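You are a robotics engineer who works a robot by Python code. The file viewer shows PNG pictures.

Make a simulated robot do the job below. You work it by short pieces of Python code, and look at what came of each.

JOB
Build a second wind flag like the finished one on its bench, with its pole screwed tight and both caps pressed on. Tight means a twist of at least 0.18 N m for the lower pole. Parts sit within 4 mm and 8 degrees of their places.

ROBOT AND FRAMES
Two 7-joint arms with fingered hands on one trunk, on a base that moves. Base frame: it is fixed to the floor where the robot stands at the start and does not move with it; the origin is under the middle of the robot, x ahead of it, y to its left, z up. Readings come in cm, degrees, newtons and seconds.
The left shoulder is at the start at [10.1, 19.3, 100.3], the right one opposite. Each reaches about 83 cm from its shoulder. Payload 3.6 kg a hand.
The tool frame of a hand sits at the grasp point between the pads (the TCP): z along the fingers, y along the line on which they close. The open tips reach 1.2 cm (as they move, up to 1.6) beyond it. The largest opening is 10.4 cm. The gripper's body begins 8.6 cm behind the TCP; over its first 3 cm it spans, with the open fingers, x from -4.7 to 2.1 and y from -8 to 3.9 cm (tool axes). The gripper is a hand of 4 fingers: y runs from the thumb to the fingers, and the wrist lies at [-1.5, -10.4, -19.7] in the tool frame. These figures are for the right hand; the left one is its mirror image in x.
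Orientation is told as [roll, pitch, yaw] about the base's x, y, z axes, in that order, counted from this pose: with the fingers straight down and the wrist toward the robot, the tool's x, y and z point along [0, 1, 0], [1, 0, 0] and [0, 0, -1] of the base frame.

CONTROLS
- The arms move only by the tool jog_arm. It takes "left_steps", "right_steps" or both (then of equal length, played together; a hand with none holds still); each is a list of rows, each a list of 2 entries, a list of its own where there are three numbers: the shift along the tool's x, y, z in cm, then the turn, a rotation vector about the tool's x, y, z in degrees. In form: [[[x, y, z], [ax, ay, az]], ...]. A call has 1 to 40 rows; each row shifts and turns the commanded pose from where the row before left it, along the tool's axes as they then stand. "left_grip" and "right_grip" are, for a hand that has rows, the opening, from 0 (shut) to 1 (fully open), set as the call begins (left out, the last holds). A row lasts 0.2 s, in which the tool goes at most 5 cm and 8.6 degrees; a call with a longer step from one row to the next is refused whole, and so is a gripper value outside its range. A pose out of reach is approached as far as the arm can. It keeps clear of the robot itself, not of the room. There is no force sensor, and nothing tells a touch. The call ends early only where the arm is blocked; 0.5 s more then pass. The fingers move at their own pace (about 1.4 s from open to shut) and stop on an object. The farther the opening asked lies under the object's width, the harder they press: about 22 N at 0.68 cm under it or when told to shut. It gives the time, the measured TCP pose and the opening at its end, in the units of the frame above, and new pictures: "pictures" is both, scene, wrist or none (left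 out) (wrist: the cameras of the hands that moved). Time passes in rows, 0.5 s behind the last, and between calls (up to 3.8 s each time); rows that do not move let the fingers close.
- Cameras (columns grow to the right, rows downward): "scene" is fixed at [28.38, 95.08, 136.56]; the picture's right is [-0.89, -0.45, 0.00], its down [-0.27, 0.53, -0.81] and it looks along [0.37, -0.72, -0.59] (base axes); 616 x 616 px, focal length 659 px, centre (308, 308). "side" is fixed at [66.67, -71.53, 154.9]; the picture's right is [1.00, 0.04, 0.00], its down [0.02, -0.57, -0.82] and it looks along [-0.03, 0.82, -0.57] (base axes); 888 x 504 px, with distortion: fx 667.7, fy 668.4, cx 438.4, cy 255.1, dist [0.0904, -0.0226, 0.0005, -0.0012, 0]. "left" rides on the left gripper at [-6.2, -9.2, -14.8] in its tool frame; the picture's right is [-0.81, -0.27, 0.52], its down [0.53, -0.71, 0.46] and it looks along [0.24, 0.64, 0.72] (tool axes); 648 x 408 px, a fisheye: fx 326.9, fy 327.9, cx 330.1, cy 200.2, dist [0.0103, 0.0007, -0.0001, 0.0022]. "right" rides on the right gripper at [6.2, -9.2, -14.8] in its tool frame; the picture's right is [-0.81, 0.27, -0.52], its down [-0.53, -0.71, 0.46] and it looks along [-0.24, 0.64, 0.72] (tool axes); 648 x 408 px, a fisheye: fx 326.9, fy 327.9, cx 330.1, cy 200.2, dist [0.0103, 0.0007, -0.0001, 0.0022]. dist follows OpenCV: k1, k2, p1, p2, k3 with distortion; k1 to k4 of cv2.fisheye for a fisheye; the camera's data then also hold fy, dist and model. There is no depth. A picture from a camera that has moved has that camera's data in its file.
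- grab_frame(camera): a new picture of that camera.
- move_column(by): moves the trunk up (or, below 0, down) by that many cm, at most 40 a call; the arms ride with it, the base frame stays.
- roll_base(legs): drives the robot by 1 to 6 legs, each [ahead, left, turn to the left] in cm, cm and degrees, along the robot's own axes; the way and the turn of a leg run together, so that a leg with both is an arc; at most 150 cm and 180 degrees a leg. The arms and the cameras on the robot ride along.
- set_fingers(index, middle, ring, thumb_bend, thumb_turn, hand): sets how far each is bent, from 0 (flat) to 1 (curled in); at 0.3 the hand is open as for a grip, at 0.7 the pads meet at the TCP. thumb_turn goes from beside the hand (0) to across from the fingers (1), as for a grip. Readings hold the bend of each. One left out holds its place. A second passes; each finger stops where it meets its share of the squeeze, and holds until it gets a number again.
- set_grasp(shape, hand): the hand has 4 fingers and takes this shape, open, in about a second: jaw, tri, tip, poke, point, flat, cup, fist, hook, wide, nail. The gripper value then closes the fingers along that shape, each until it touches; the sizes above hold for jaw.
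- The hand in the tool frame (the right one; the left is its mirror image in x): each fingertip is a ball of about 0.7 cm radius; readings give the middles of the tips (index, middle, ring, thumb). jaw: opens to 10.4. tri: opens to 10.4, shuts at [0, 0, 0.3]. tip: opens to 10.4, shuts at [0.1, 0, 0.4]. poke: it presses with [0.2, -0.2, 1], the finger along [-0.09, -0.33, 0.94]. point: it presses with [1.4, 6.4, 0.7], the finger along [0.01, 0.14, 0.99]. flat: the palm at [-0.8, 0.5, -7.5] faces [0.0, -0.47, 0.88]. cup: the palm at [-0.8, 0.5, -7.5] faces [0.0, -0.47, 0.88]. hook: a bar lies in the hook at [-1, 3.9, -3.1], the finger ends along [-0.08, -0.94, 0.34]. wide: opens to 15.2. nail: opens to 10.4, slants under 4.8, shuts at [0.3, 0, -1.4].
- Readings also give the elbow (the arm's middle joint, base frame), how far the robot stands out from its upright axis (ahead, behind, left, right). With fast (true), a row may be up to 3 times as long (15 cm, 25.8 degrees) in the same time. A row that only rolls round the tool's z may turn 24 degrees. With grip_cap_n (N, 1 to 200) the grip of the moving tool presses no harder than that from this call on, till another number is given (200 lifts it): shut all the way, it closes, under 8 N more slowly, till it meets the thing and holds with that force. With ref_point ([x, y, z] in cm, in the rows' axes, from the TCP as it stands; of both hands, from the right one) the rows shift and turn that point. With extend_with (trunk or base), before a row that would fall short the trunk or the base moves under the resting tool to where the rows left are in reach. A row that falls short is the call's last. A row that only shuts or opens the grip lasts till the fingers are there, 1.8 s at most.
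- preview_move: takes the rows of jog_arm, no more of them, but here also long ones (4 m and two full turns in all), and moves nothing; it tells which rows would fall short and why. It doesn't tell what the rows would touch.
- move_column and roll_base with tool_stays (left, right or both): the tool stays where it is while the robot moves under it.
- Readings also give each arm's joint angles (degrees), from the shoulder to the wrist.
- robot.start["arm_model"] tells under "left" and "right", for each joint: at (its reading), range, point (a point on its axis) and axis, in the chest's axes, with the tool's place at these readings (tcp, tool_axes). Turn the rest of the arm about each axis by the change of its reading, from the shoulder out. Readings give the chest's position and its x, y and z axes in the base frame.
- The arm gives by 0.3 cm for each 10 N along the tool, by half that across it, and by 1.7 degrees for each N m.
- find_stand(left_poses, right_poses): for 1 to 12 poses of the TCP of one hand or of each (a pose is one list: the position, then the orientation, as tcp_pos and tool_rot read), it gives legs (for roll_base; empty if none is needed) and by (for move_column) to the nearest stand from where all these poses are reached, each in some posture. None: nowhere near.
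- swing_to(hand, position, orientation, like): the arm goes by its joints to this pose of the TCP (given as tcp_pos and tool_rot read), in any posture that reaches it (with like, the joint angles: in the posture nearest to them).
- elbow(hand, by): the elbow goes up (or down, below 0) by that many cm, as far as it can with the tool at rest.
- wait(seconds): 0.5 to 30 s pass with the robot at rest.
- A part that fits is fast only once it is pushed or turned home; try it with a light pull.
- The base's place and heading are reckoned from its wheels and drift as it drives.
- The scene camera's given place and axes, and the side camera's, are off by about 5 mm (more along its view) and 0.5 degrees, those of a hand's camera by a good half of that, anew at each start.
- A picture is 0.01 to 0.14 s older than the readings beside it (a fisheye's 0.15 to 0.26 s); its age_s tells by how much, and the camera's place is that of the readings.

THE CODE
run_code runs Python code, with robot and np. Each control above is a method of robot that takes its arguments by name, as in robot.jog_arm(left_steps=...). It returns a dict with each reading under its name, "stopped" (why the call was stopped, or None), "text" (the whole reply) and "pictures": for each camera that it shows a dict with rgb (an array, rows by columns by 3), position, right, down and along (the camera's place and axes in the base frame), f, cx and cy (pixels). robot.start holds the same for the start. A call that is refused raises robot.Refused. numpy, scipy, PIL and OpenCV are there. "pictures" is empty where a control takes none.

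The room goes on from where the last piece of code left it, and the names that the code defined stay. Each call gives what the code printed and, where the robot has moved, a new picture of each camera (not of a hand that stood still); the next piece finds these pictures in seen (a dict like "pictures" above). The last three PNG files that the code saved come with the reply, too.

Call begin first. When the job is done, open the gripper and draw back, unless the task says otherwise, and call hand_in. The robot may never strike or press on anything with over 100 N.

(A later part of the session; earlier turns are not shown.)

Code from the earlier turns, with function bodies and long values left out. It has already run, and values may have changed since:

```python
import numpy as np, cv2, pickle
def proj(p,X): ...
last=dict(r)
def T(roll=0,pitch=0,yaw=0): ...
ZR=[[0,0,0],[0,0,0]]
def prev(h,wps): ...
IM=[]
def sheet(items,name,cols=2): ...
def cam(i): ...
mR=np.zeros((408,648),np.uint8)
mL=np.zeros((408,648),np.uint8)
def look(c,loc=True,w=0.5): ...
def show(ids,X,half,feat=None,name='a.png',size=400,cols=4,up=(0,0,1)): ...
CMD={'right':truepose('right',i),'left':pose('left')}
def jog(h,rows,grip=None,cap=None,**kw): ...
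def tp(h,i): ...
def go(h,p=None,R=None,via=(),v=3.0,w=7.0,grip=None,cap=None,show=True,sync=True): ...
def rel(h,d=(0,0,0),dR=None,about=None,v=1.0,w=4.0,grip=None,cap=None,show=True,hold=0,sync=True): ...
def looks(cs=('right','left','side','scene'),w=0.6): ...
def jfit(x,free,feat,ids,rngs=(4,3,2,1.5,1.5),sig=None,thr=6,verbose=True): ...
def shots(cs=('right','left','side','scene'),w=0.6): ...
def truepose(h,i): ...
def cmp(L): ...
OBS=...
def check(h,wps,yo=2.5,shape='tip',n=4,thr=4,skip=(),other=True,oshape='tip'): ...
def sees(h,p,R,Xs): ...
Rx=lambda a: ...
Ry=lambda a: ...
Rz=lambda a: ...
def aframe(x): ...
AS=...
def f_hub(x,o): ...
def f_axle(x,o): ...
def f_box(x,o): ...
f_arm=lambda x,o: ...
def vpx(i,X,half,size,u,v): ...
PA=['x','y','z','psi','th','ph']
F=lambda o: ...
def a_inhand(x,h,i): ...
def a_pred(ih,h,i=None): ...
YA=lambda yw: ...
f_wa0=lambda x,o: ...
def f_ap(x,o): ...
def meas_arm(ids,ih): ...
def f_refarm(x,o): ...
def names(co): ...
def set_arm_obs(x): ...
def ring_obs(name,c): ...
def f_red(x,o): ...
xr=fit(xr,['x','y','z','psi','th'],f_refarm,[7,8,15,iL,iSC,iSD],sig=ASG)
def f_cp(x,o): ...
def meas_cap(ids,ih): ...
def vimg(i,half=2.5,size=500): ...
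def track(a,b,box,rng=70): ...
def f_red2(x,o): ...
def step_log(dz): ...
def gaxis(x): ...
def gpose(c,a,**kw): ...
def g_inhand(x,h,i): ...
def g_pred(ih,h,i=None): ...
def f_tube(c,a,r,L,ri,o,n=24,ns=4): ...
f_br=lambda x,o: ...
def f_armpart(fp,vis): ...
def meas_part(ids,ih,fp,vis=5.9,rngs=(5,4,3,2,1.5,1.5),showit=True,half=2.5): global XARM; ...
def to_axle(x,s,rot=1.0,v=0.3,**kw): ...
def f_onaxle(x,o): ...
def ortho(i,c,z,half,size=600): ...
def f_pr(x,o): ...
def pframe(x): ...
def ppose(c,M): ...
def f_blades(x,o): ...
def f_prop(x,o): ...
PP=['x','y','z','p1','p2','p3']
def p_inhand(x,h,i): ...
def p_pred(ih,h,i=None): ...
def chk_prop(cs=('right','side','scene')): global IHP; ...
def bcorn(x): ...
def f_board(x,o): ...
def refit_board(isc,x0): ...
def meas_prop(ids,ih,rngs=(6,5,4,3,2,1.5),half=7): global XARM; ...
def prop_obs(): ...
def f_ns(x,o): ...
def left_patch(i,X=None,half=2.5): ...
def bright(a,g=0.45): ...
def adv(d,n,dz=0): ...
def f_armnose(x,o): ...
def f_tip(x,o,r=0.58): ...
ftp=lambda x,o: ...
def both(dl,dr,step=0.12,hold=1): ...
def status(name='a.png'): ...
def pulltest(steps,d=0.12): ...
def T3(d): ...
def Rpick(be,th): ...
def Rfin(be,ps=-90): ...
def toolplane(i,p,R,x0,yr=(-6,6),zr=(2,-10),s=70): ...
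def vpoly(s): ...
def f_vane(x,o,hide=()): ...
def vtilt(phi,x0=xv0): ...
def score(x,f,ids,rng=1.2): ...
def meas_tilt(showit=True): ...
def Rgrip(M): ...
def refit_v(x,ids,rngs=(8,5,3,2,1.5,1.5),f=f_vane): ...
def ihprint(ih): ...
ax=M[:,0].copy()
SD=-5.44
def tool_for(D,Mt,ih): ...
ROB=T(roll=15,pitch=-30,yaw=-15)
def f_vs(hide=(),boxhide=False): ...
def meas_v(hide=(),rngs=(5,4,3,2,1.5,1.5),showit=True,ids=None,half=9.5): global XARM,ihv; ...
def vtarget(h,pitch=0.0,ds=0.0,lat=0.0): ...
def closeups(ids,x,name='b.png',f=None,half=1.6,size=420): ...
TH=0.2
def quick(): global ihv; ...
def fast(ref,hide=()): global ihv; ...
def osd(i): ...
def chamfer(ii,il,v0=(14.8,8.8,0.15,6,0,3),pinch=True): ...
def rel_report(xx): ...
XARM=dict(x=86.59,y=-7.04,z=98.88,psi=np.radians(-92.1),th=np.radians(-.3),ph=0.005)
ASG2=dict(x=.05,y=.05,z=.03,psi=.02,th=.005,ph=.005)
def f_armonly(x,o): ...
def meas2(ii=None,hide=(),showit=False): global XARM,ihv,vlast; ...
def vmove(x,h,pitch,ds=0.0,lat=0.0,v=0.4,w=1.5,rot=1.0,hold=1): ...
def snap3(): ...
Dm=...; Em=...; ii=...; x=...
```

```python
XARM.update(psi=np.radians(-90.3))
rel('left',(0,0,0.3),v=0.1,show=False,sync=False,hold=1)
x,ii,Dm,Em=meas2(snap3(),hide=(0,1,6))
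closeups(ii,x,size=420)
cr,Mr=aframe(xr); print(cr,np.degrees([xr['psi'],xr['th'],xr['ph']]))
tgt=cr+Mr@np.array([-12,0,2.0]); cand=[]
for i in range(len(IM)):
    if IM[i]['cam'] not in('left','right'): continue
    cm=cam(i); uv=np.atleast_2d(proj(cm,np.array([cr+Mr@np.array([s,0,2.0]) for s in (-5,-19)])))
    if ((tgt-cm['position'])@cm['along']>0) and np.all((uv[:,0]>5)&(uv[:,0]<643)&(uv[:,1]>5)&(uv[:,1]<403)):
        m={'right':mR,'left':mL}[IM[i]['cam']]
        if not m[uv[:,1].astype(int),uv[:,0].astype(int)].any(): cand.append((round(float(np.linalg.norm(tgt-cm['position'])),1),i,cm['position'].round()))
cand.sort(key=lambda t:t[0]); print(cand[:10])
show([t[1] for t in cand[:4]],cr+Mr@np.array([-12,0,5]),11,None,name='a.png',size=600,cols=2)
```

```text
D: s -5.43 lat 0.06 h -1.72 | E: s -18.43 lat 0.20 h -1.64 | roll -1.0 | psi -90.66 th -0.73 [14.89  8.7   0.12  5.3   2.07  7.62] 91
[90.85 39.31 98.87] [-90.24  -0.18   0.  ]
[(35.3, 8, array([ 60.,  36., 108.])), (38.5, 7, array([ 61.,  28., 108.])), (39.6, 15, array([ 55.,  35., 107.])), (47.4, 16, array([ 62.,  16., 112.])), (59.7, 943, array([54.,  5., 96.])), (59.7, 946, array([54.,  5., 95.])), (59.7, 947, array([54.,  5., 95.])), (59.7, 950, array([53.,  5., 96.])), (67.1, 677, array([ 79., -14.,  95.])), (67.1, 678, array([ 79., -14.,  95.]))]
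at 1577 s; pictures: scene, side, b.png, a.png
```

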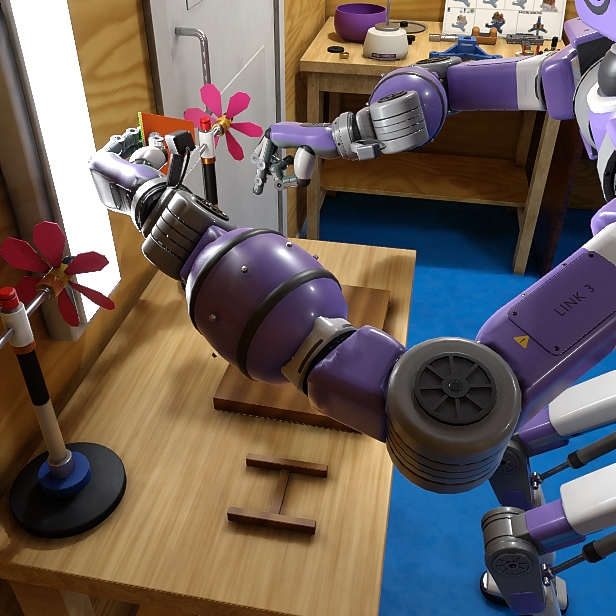

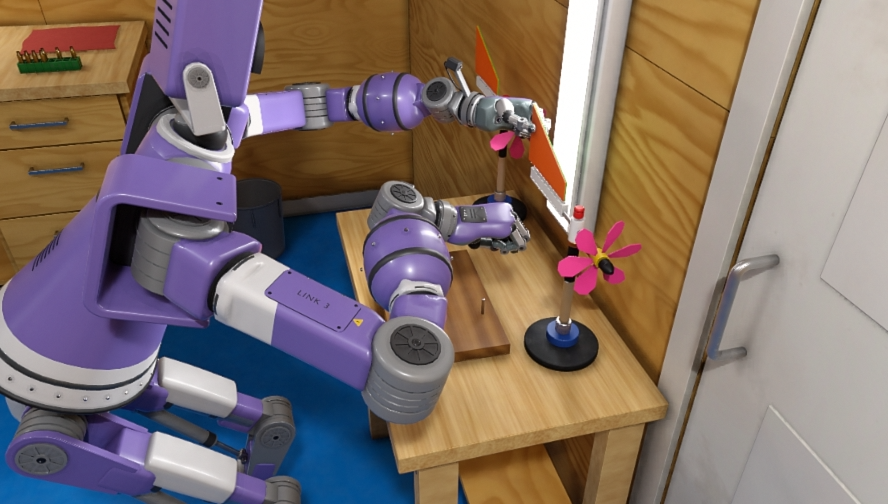

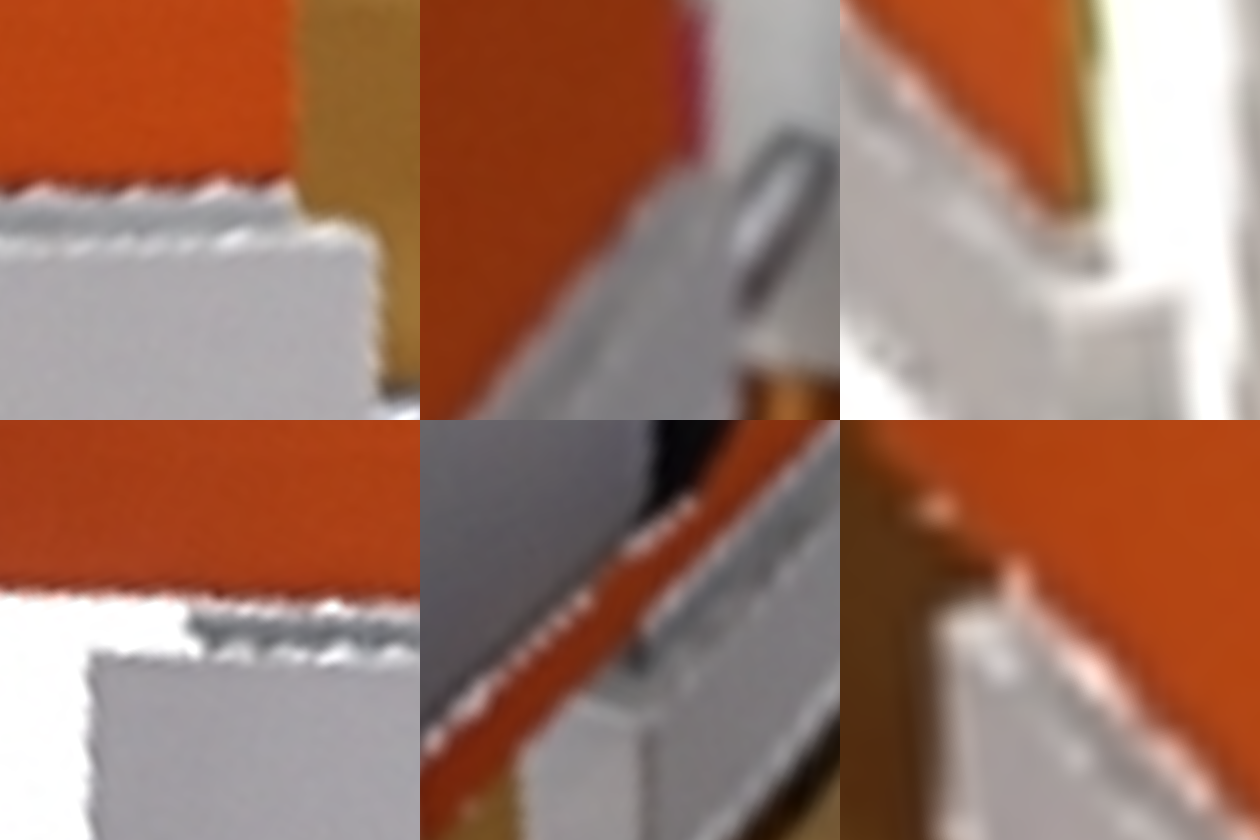

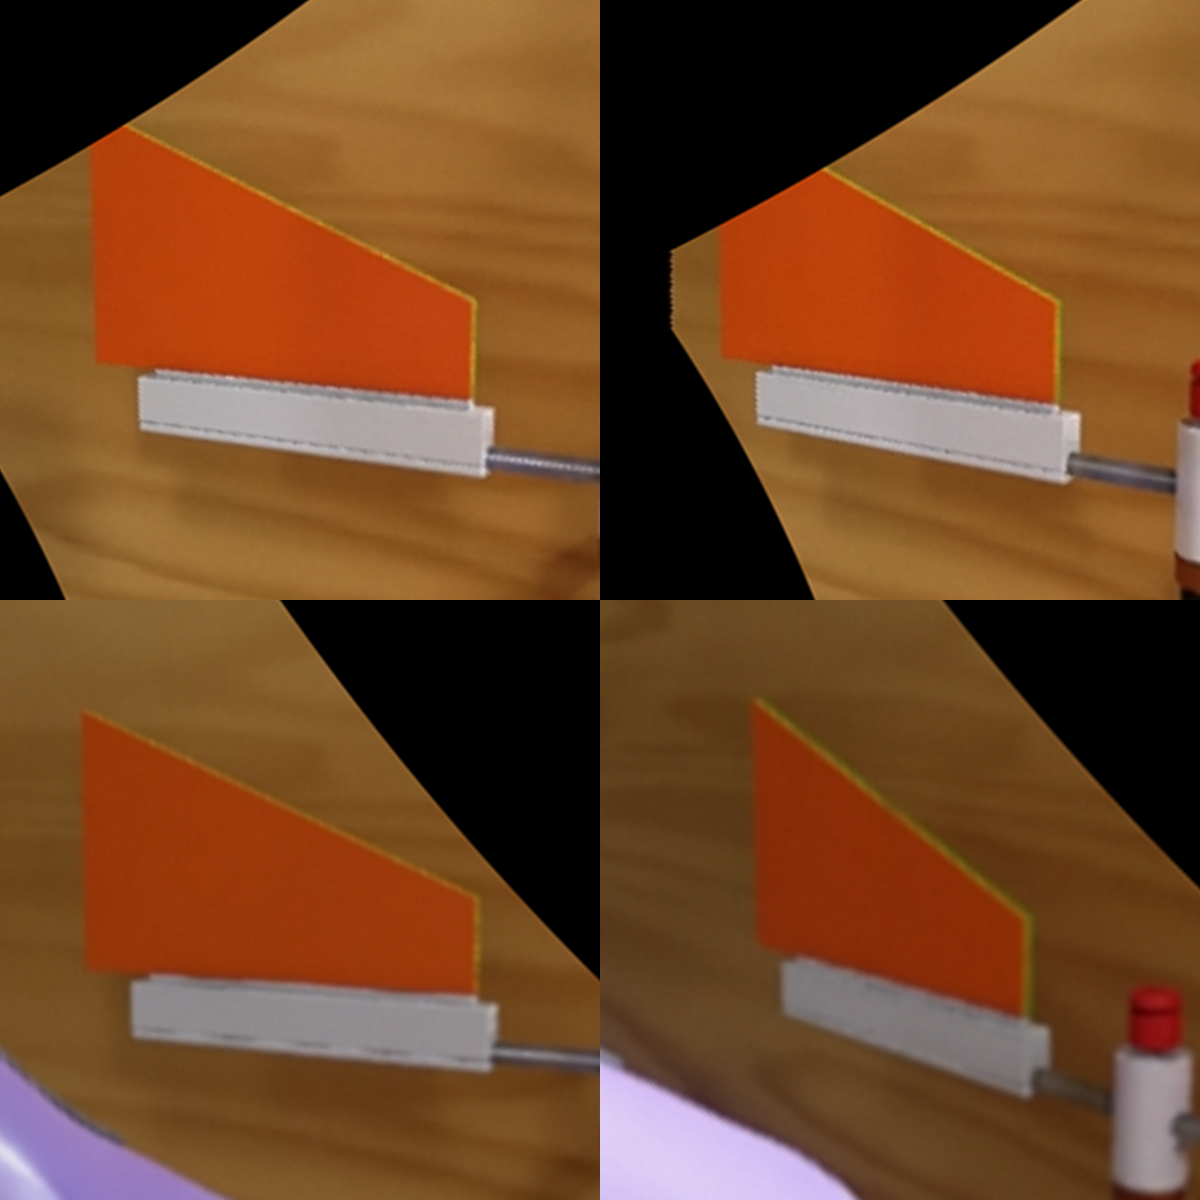

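```python
def vane_on(xarm,h=-1.8):
    c_,M_=aframe(xarm); Mt=np.stack([-M_[:,0],M_[:,2],np.cross(-M_[:,0],M_[:,2])],1)
    return ppose(c_+M_[:,0]*SD+M_[:,2]*(AS['bt']+h)-Mt[:,2]*TH,Mt)
xx=vane_on(xr); xx.update({'a_'+k:xr[k] for k in PA}); f=f_vs((0,1,6))
xx=jfit(xx,PP+['a_'+k for k in PA],f,[7,8,15,16],rngs=(3,2,1.5,1.5),sig=dict(x=.1,y=.15,z=.2,p1=.01,p2=.01,p3=.01,**{'a_'+k:s for k,s in ASG2.items()}))
XS=XARM; XARM={k:xx['a_'+k] for k in PA}; print('reference:',end=' '); rel_report(xx); print(); XARM=XS
rel('left',(0,0,-0.1),v=0.1,show=False,sync=False)
jog('left',[ZR]*7,grip=0.22,cap=12); print(last['left_fingertips'])
p0,Rr=CMD['left']; wl=[(p0+np.array([0,0.6,7.0]),Rr),(p0+np.array([-8,1.5,8.0]),Rr)]
check('left',wl,yo=1.9,shape='tri',thr=5,skip=('vane',))
ii=shots(('right','left','side')); c,M=aframe(XARM); show(ii,c+M@np.array([-15,0,6]),9,None,name='a.png',size=600,cols=3)
```

```text
{'x': 90.83, 'y': 44.883, 'z': 98.619, 'p1': -0.017, 'p2': 0.001, 'p3': 0.001, 'a_x': 90.843, 'a_y': 39.358, 'a_z': 98.862, 'a_psi': -1.574, 'a_th': -0.004, 'a_ph': -0.001} sd 0.052 med 0.25 n 886 / 1160
reference: D: s -5.53 lat 0.17 h -1.81 | E: s -18.53 lat 0.16 h -1.79 | roll -1.0 
[[-0.95, 1.91, 0.38], [0.77, 1.83, 0.42], [2.49, -0.73, -5.49], [-0.02, -2.06, 0.21]]
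[ 87.05  13.82 114.29] q [110.  52. -65.  92. 121. -20.  59.] err 0.01 {'lamp': (2.5, 2), 'rp2': (4.2, 21), 'rp3': (4.2, 21)}
[ 79.05  14.72 115.29] q [118.  66. -75. 112. 112. -12.  76.] err 0.01 {'lamp': (4.5, 2)}
at 1580 s; pictures: scene, left, side, a.png
```

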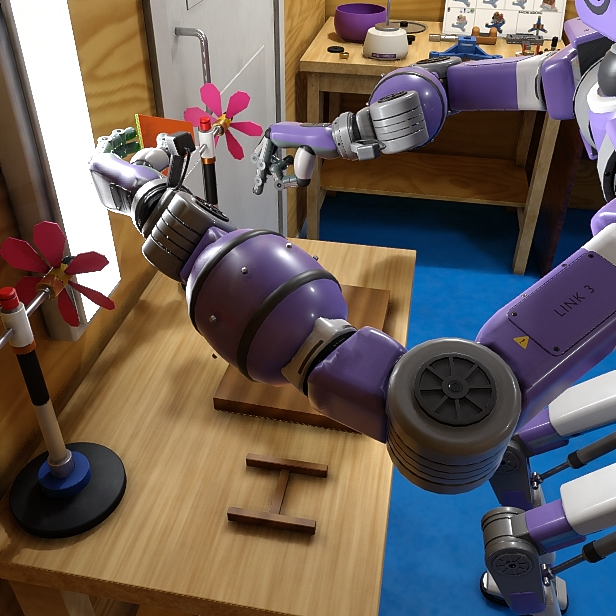

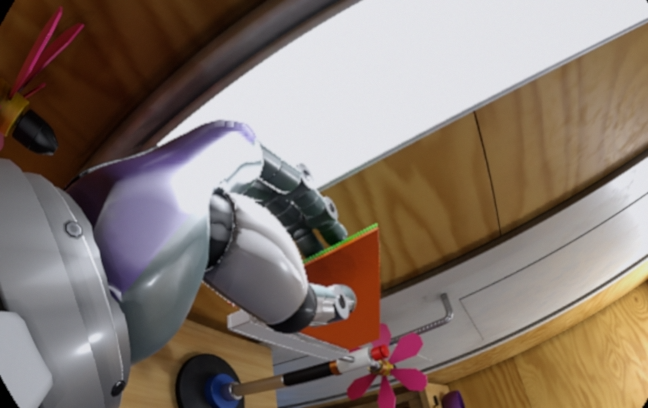

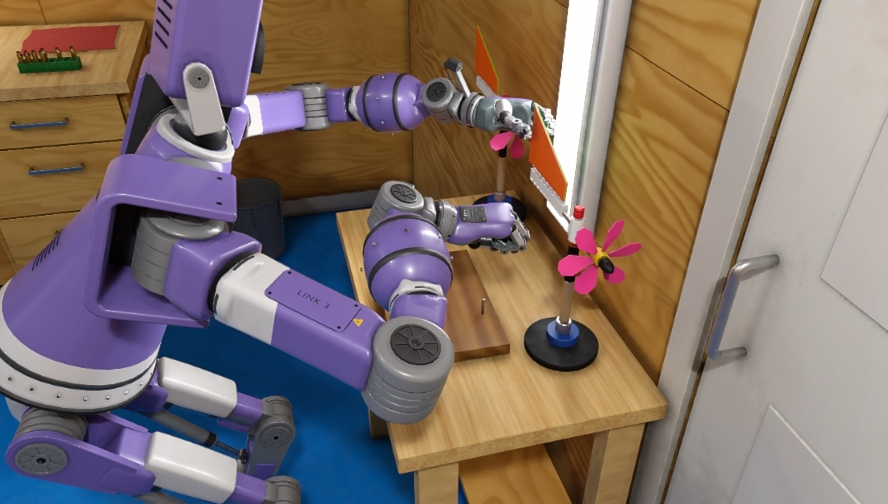

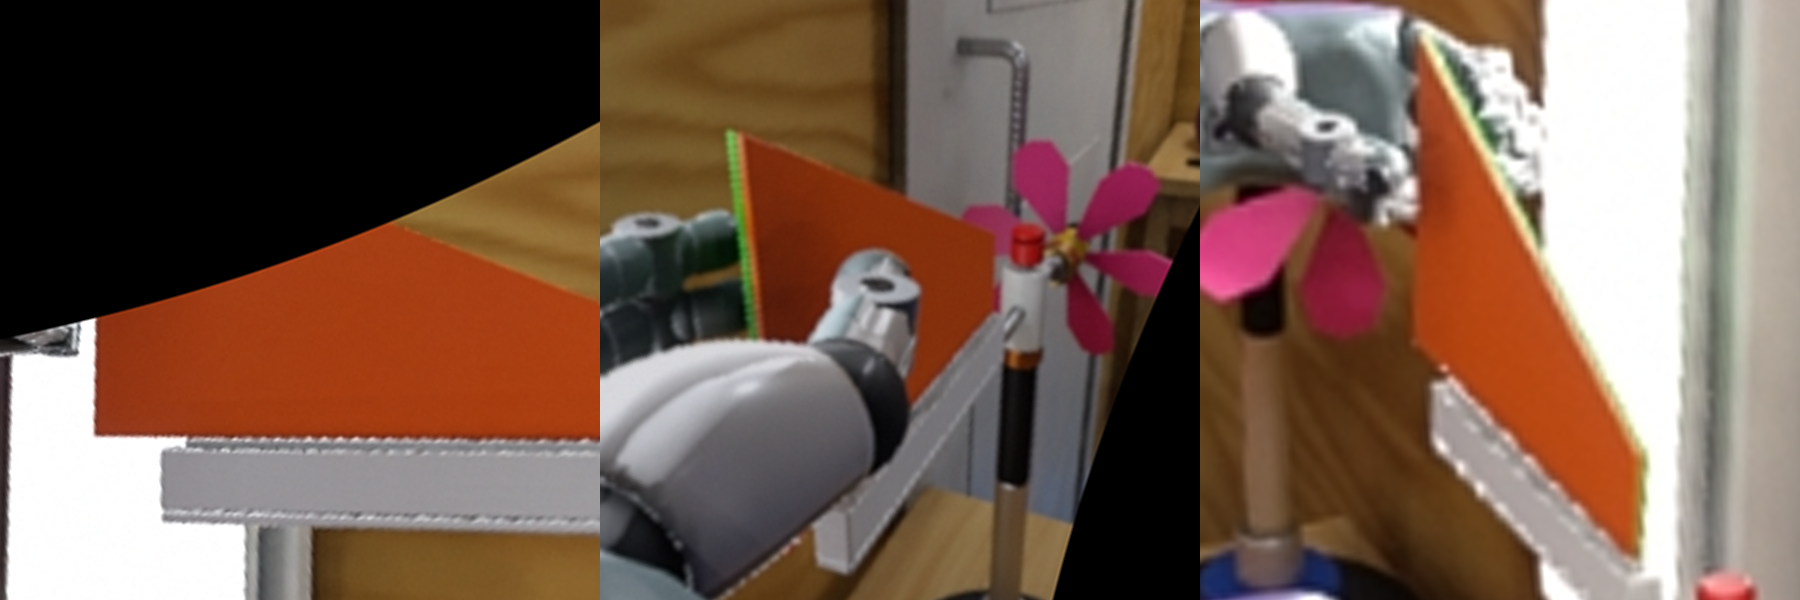

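```python
go('left',wl[0][0],Rr,v=0.8,show=False)
go('left',wl[1][0],Rr,v=1.5)
ids=looks()
xx=vane_on(XARM); xx.update({'a_'+k:XARM[k] for k in PA}); f=f_vs((0,1,6))
xx=jfit(xx,PP+['a_'+k for k in PA],f,ids,rngs=(4,3,2,1.5,1.5),sig=dict(x=.15,y=.15,z=.2,p1=.03,p2=.01,p3=.01,**{'a_'+k:s for k,s in ASG2.items()}))
XARM={k:xx['a_'+k] for k in PA}; rel_report(xx); c,M=aframe(XARM); print(c,np.degrees([XARM['psi'],XARM['th'],XARM['ph']]))
show(ids,c+M@np.array([-10,0,4]),13,lambda o:f(xx,o),name='a.png',size=750,cols=2)
```

```text
left p [ 79.01  15.01 115.11] rpy [-92.2   5.3   4.1] w 2.32 q [119.4  67.2 -77.4 112.2 112.5 -11.3  75.5] elb [ 44.75  51.78 109.06]
loc 1552 right [ 0.04  0.03  0.08 -0.17  0.24 -0.03] n 60 / 64
loc 1553 left [ 0.07  0.06  0.02 -0.19  0.23 -0.23] n 62 / 64
{'x': 86.592, 'y': -1.677, 'z': 98.446, 'p1': 0.021, 'p2': 0.005, 'p3': 0.001, 'a_x': 86.559, 'a_y': -7.04, 'a_z': 98.798, 'a_psi': -1.581, 'a_th': -0.012, 'a_ph': 0.007} sd 0.029 med 0.24 n 872 / 1112
D: s -5.37 lat 0.17 h -1.88 | E: s -18.37 lat 0.12 h -1.87 | roll 1.4 [86.56 -7.04 98.8 ] [-90.61  -0.7    0.42]
at 1585 s; pictures: scene, left, side, a.png
```

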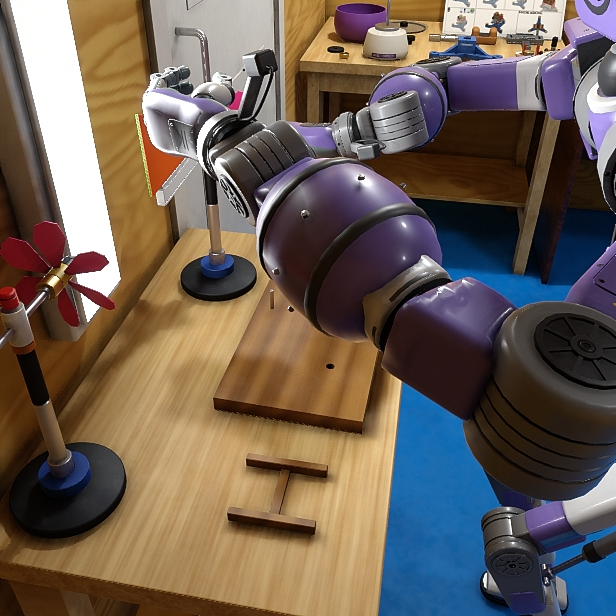

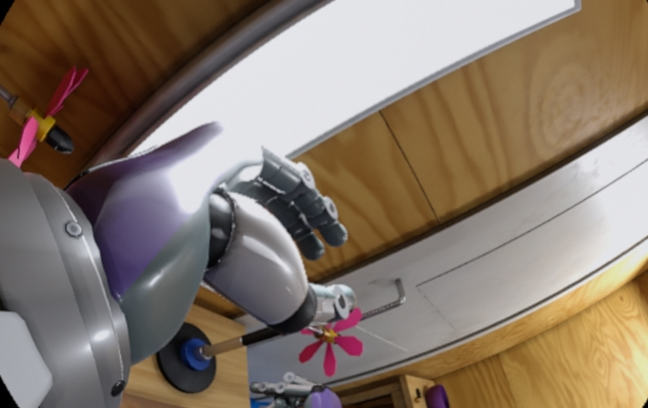

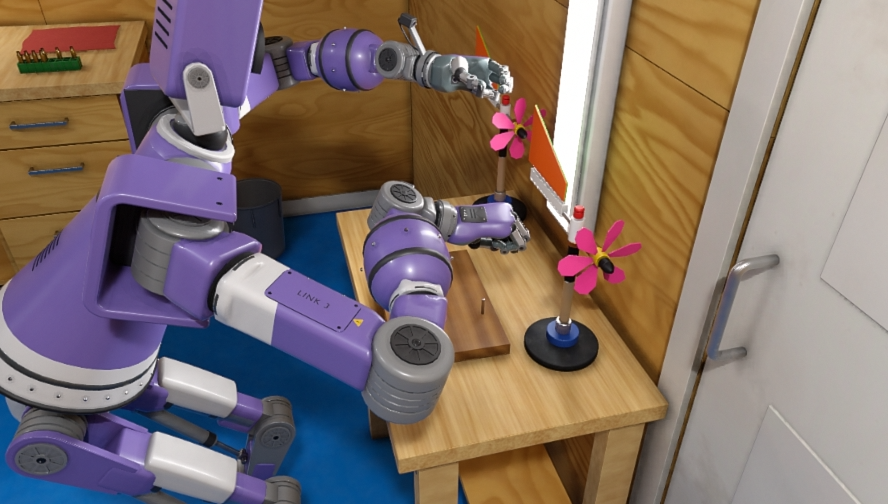

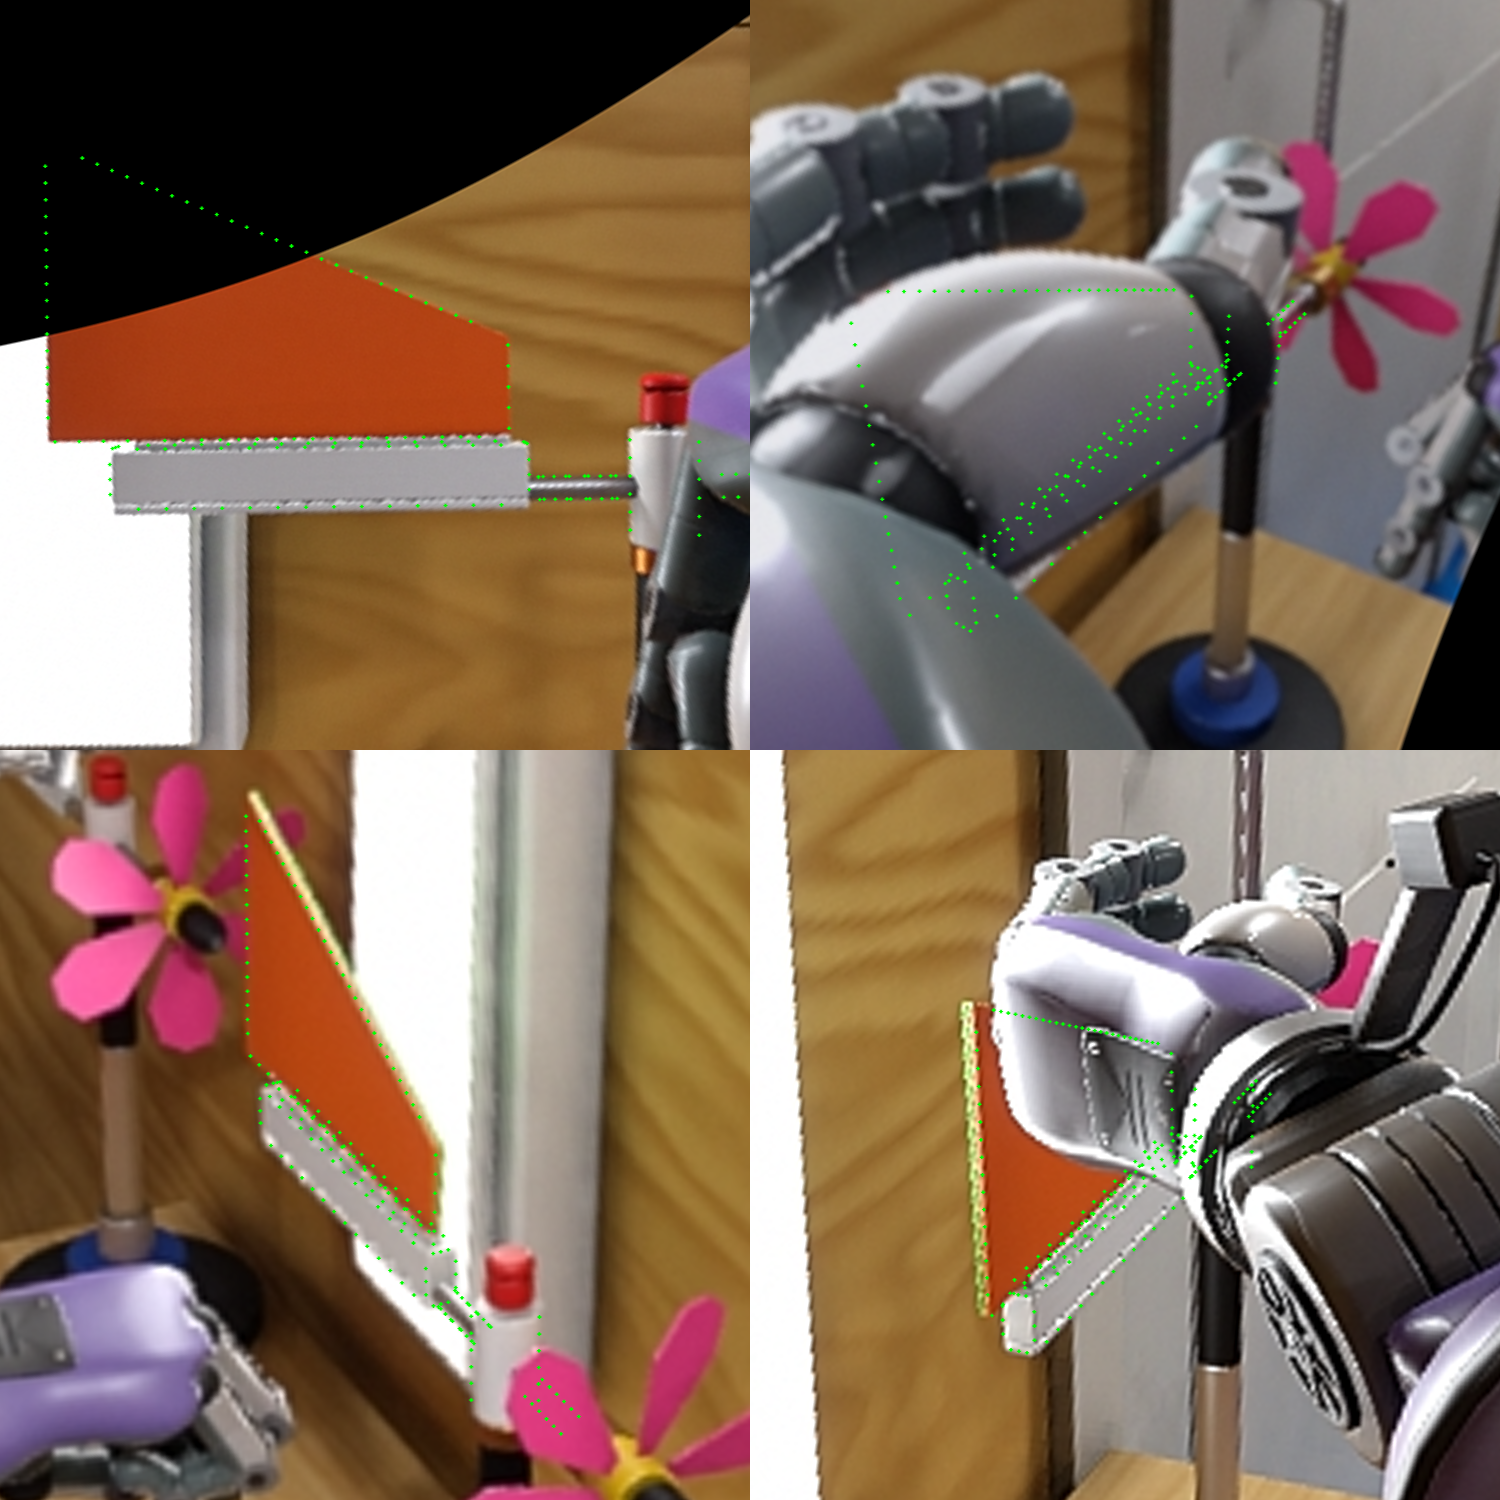

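```python
set_arm_obs(XARM); OBS['myvane']=('box',[86.2,-1.8,100],[87.4,14.5,111.2])
wl=[((70,26,108),Rz(5)@Ry(20)@T(roll=-50)),((68,34,100),T(pitch=-10))]
check('left',wl,yo=2.5,shape='tri',thr=8,skip=('vane',))
wr=[((73,-8,94),ROB),((72,-20,94),T(roll=15,pitch=-30,yaw=-15))]
check('right',wr,yo=0.5,thr=8)
sees('right',np.array(wr[1][0],float),wr[1][1],[c+ax*12,c,c+np.array([0,0,4.5]),c-np.array([0,0,12]),c-np.array([0,0,24])])
```

```text
[ 70.  26. 108.] q [131.  78. -74. 110. 114. -67.  65.] err 0.01 {'myvane': (7.0, 10)}
[ 68.  34. 100.] q [130.  87. -78. 136.  68. -72.  52.] err 0.01 {}
[73. -8. 94.] q [100.  53. -76. 141.  10. -91.  96.] err 1.31 {'pole': (7.1, 9), 'axle': (7.6, 9), 'tail': (7.0, 9), 'mp3': (6.8, 10), 'mp4': (6.8, 10), 'mp5': (7.9, 10)}
[ 72. -20.  94.] q [ 98.  84. -76. 141.  14. -60.  96.] err 2.18 {'mp3': (6.1, 9), 'mp4': (6.1, 9), 'mp5': (7.9, 10)}
cam [ 56.9 -13.6 103.2] [(317, 124, 'ok', 30.1), (193, 79, 'ok', 30.7), (210, 31, 'ok', 30.3), (163, 195, 'ok', 34.5), (149, 283, 'ok', 41.5)]
at 1585 s; pictures: none, as the robot has not moved
```

```python
wr=[((72,-4,90),T(pitch=-10,yaw=5)),((72,-22,90),T(pitch=-5,yaw=10)),((68,-42,92),T(yaw=5))]
check('right',wr,yo=0.5,thr=8)
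prev('right',wr)
```

```text
[72. -4. 90.] q [107.  46. -76. 133.  37. -89.  77.] err 0.00 {'pole': (7.1, 10), 'axle': (7.9, 10), 'tail': (7.2, 9), 'mp3': (7.9, 15), 'mp4': (7.9, 15)}
[ 72. -22.  90.] q [105.  80. -72. 127.  60. -59.  44.] err 0.01 {'mp3': (5.5, 15), 'mp4': (5.5, 15), 'mp5': (6.5, 10), 'mp2': (7.8, 16)}
[ 68. -42.  92.] q [107.  98. -72. 106.  91. -55.   4.] err 0.01 {}
every row is in reach
right fingertips at the last pose, as now bent (base frame): [[77.1, -20.8, 91.6], [77.1, -22.0, 96.6], [77.4, -23.6, 97.4], [76.5, -20.6, 96.0]]
at 1585 s; pictures: scene, side
```

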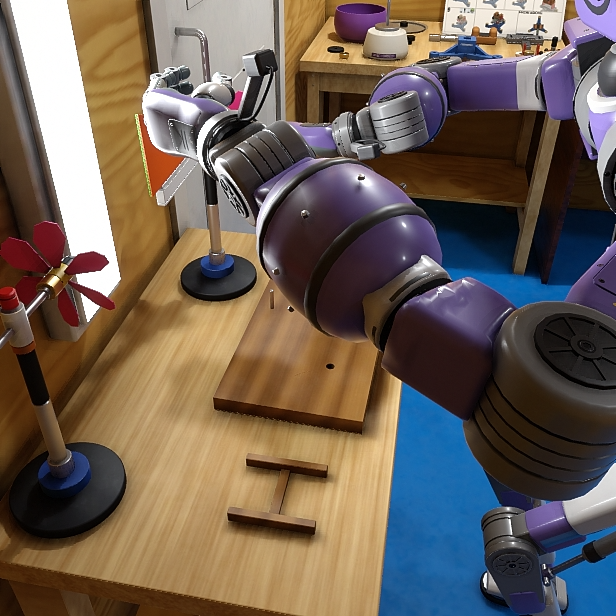

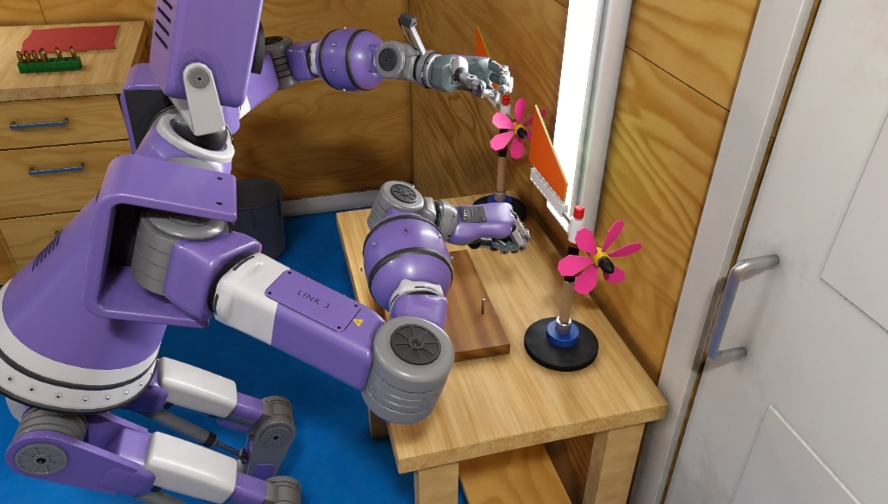

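```python
go('right',wr[2][0],wr[2][1],via=wr[:2],v=2.0,w=5)
RO=T(pitch=-38); pm=np.array([75.0,-3.5,93]); prf=pm+np.array([90.85-86.58,39.33+7.04,0.0])
wl=[((71,18,108),Rz(5)@Ry(20)@T(roll=-50)),((72,6,100),T(pitch=-25,roll=-10)),(pm,RO)]
check('left',wl+[(prf-np.array([4,0,0]),RO),(prf,RO)],yo=2.0,shape='tri',thr=7,skip=('vane',))
```

```text
right p [ 68.23 -41.98  91.7 ] rpy [0.2 0.  5.2] w 0.02 q [101.5  98.  -67.1 105.1  91.5 -53.6   3.1] elb [ 29.26 -45.54 110.94]
[ 71.  18. 108.] q [136.  69. -80. 115. 107. -61.  79.] err 0.00 {'myvane': (6.1, 10)}
[ 72.   6. 100.] q [138.  35. -96. 136.  37. -88. 107.] err 0.01 {}
[75.  -3.5 93. ] q [ 129.    6. -109.  117.   19. -103.  115.] err 0.00 {}
[75.27 42.87 93.  ] q [ 140.   98. -120.  125.    4.  -29.   82.] err 0.03 {}
[79.27 42.87 93.  ] q [ 139.   90. -121.  118.    2.  -28.   88.] err 0.00 {'refvane': (4.4, 1)}
at 1591 s; pictures: scene, right, side
```

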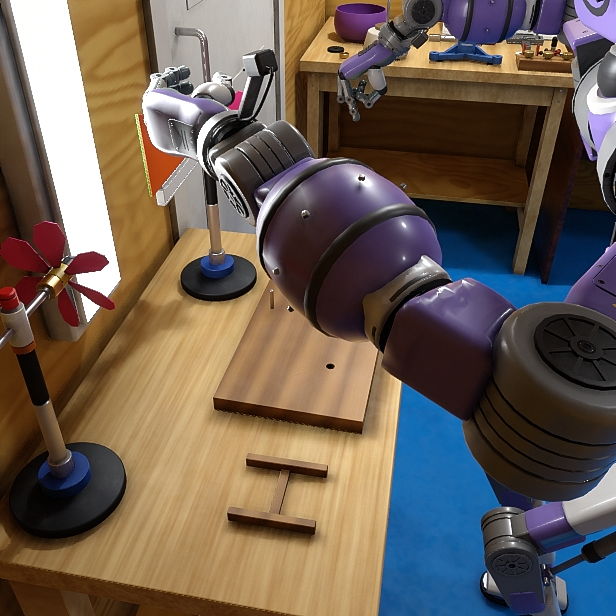

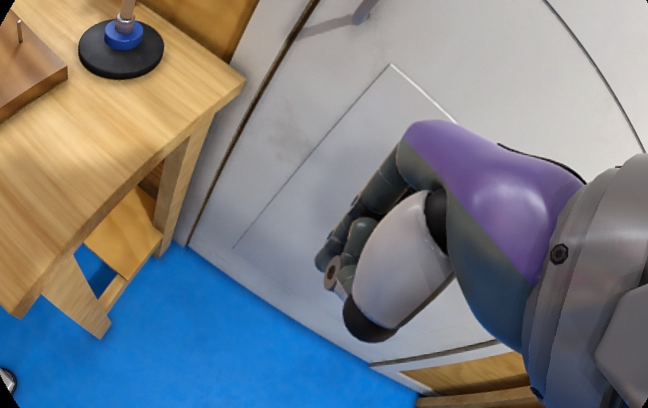

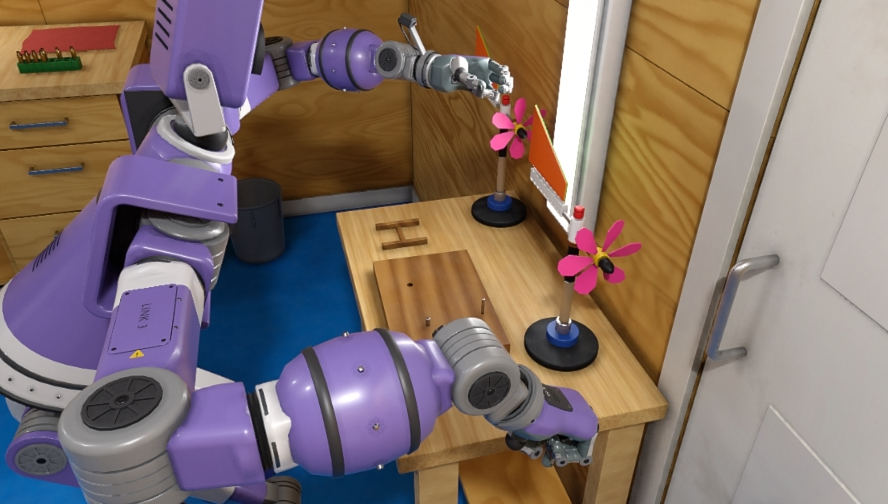

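```python
go('left',pm,RO,via=wl[:2],v=2.0,w=5)
im_=look('left')
go('left',prf,RO,via=[((73.5,8,94),T(pitch=-30)),((74,30,94),T(pitch=-30)),(prf-np.array([4,0,0]),RO)],v=2.5,w=5)
ir_=look('left')
def planev(i,c0,sr=(-3,14),zr=(-26,6),s=30):
    vs_=np.linspace(-sr[0],-sr[1],int((sr[1]-sr[0])*s)); zs=np.linspace(zr[1],zr[0],int((zr[1]-zr[0])*s))
    Vv,Z=np.meshgrid(vs_,zs); X=np.stack([np.full_like(Vv,c0[0]),c0[1]+Vv,98.85+Z],-1)
    m=proj(cam(i),X.reshape(-1,3)).reshape(*Vv.shape,2).astype(np.float32); return cv2.remap(IM[i]['rgb'],m[...,0],m[...,1],cv2.INTER_CUBIC).copy()
sheet([planev(im_,(86.58,-7.04),(-8,14)),planev(ir_,(90.85,39.33),(-8,14))],'a.png',2)
L=[planev(im_,(86.58,-7.04),(-3,14),(-4.5,5.5),80),planev(ir_,(90.85,39.33),(-3,14),(-4.5,5.5),80)]
for a in L:
    for k in range(17): cv2.line(a,(k*80,0),(k*80,20),(0,255,0),2)
sheet(L,'b.png',1)
```

```text
left p [74.99 -3.06 92.68] rpy [  0.9 -38.3  -0.5] w 2.32 q [ 128.2    5.4 -111.   116.2   17.5 -103.5  115.4] elb [ 61.23  24.35 111.97]
loc 1556 left [ 0.07  0.06  0.06 -0.09  0.23  0.02] n 109 / 121
left p [79.15 43.12 93.14] rpy [  0.7 -38.3  -0.4] w 2.32 q [ 137.    90.1 -119.1  117.9   -0.2  -28.    89.6] elb [ 32.8   55.32 108.86]
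loc 1557 left [ 0.12  0.03  0.14 -0.04  0.19 -0.14] n 50 / 75
at 1604 s; pictures: scene, left, side, a.png, b.png
```

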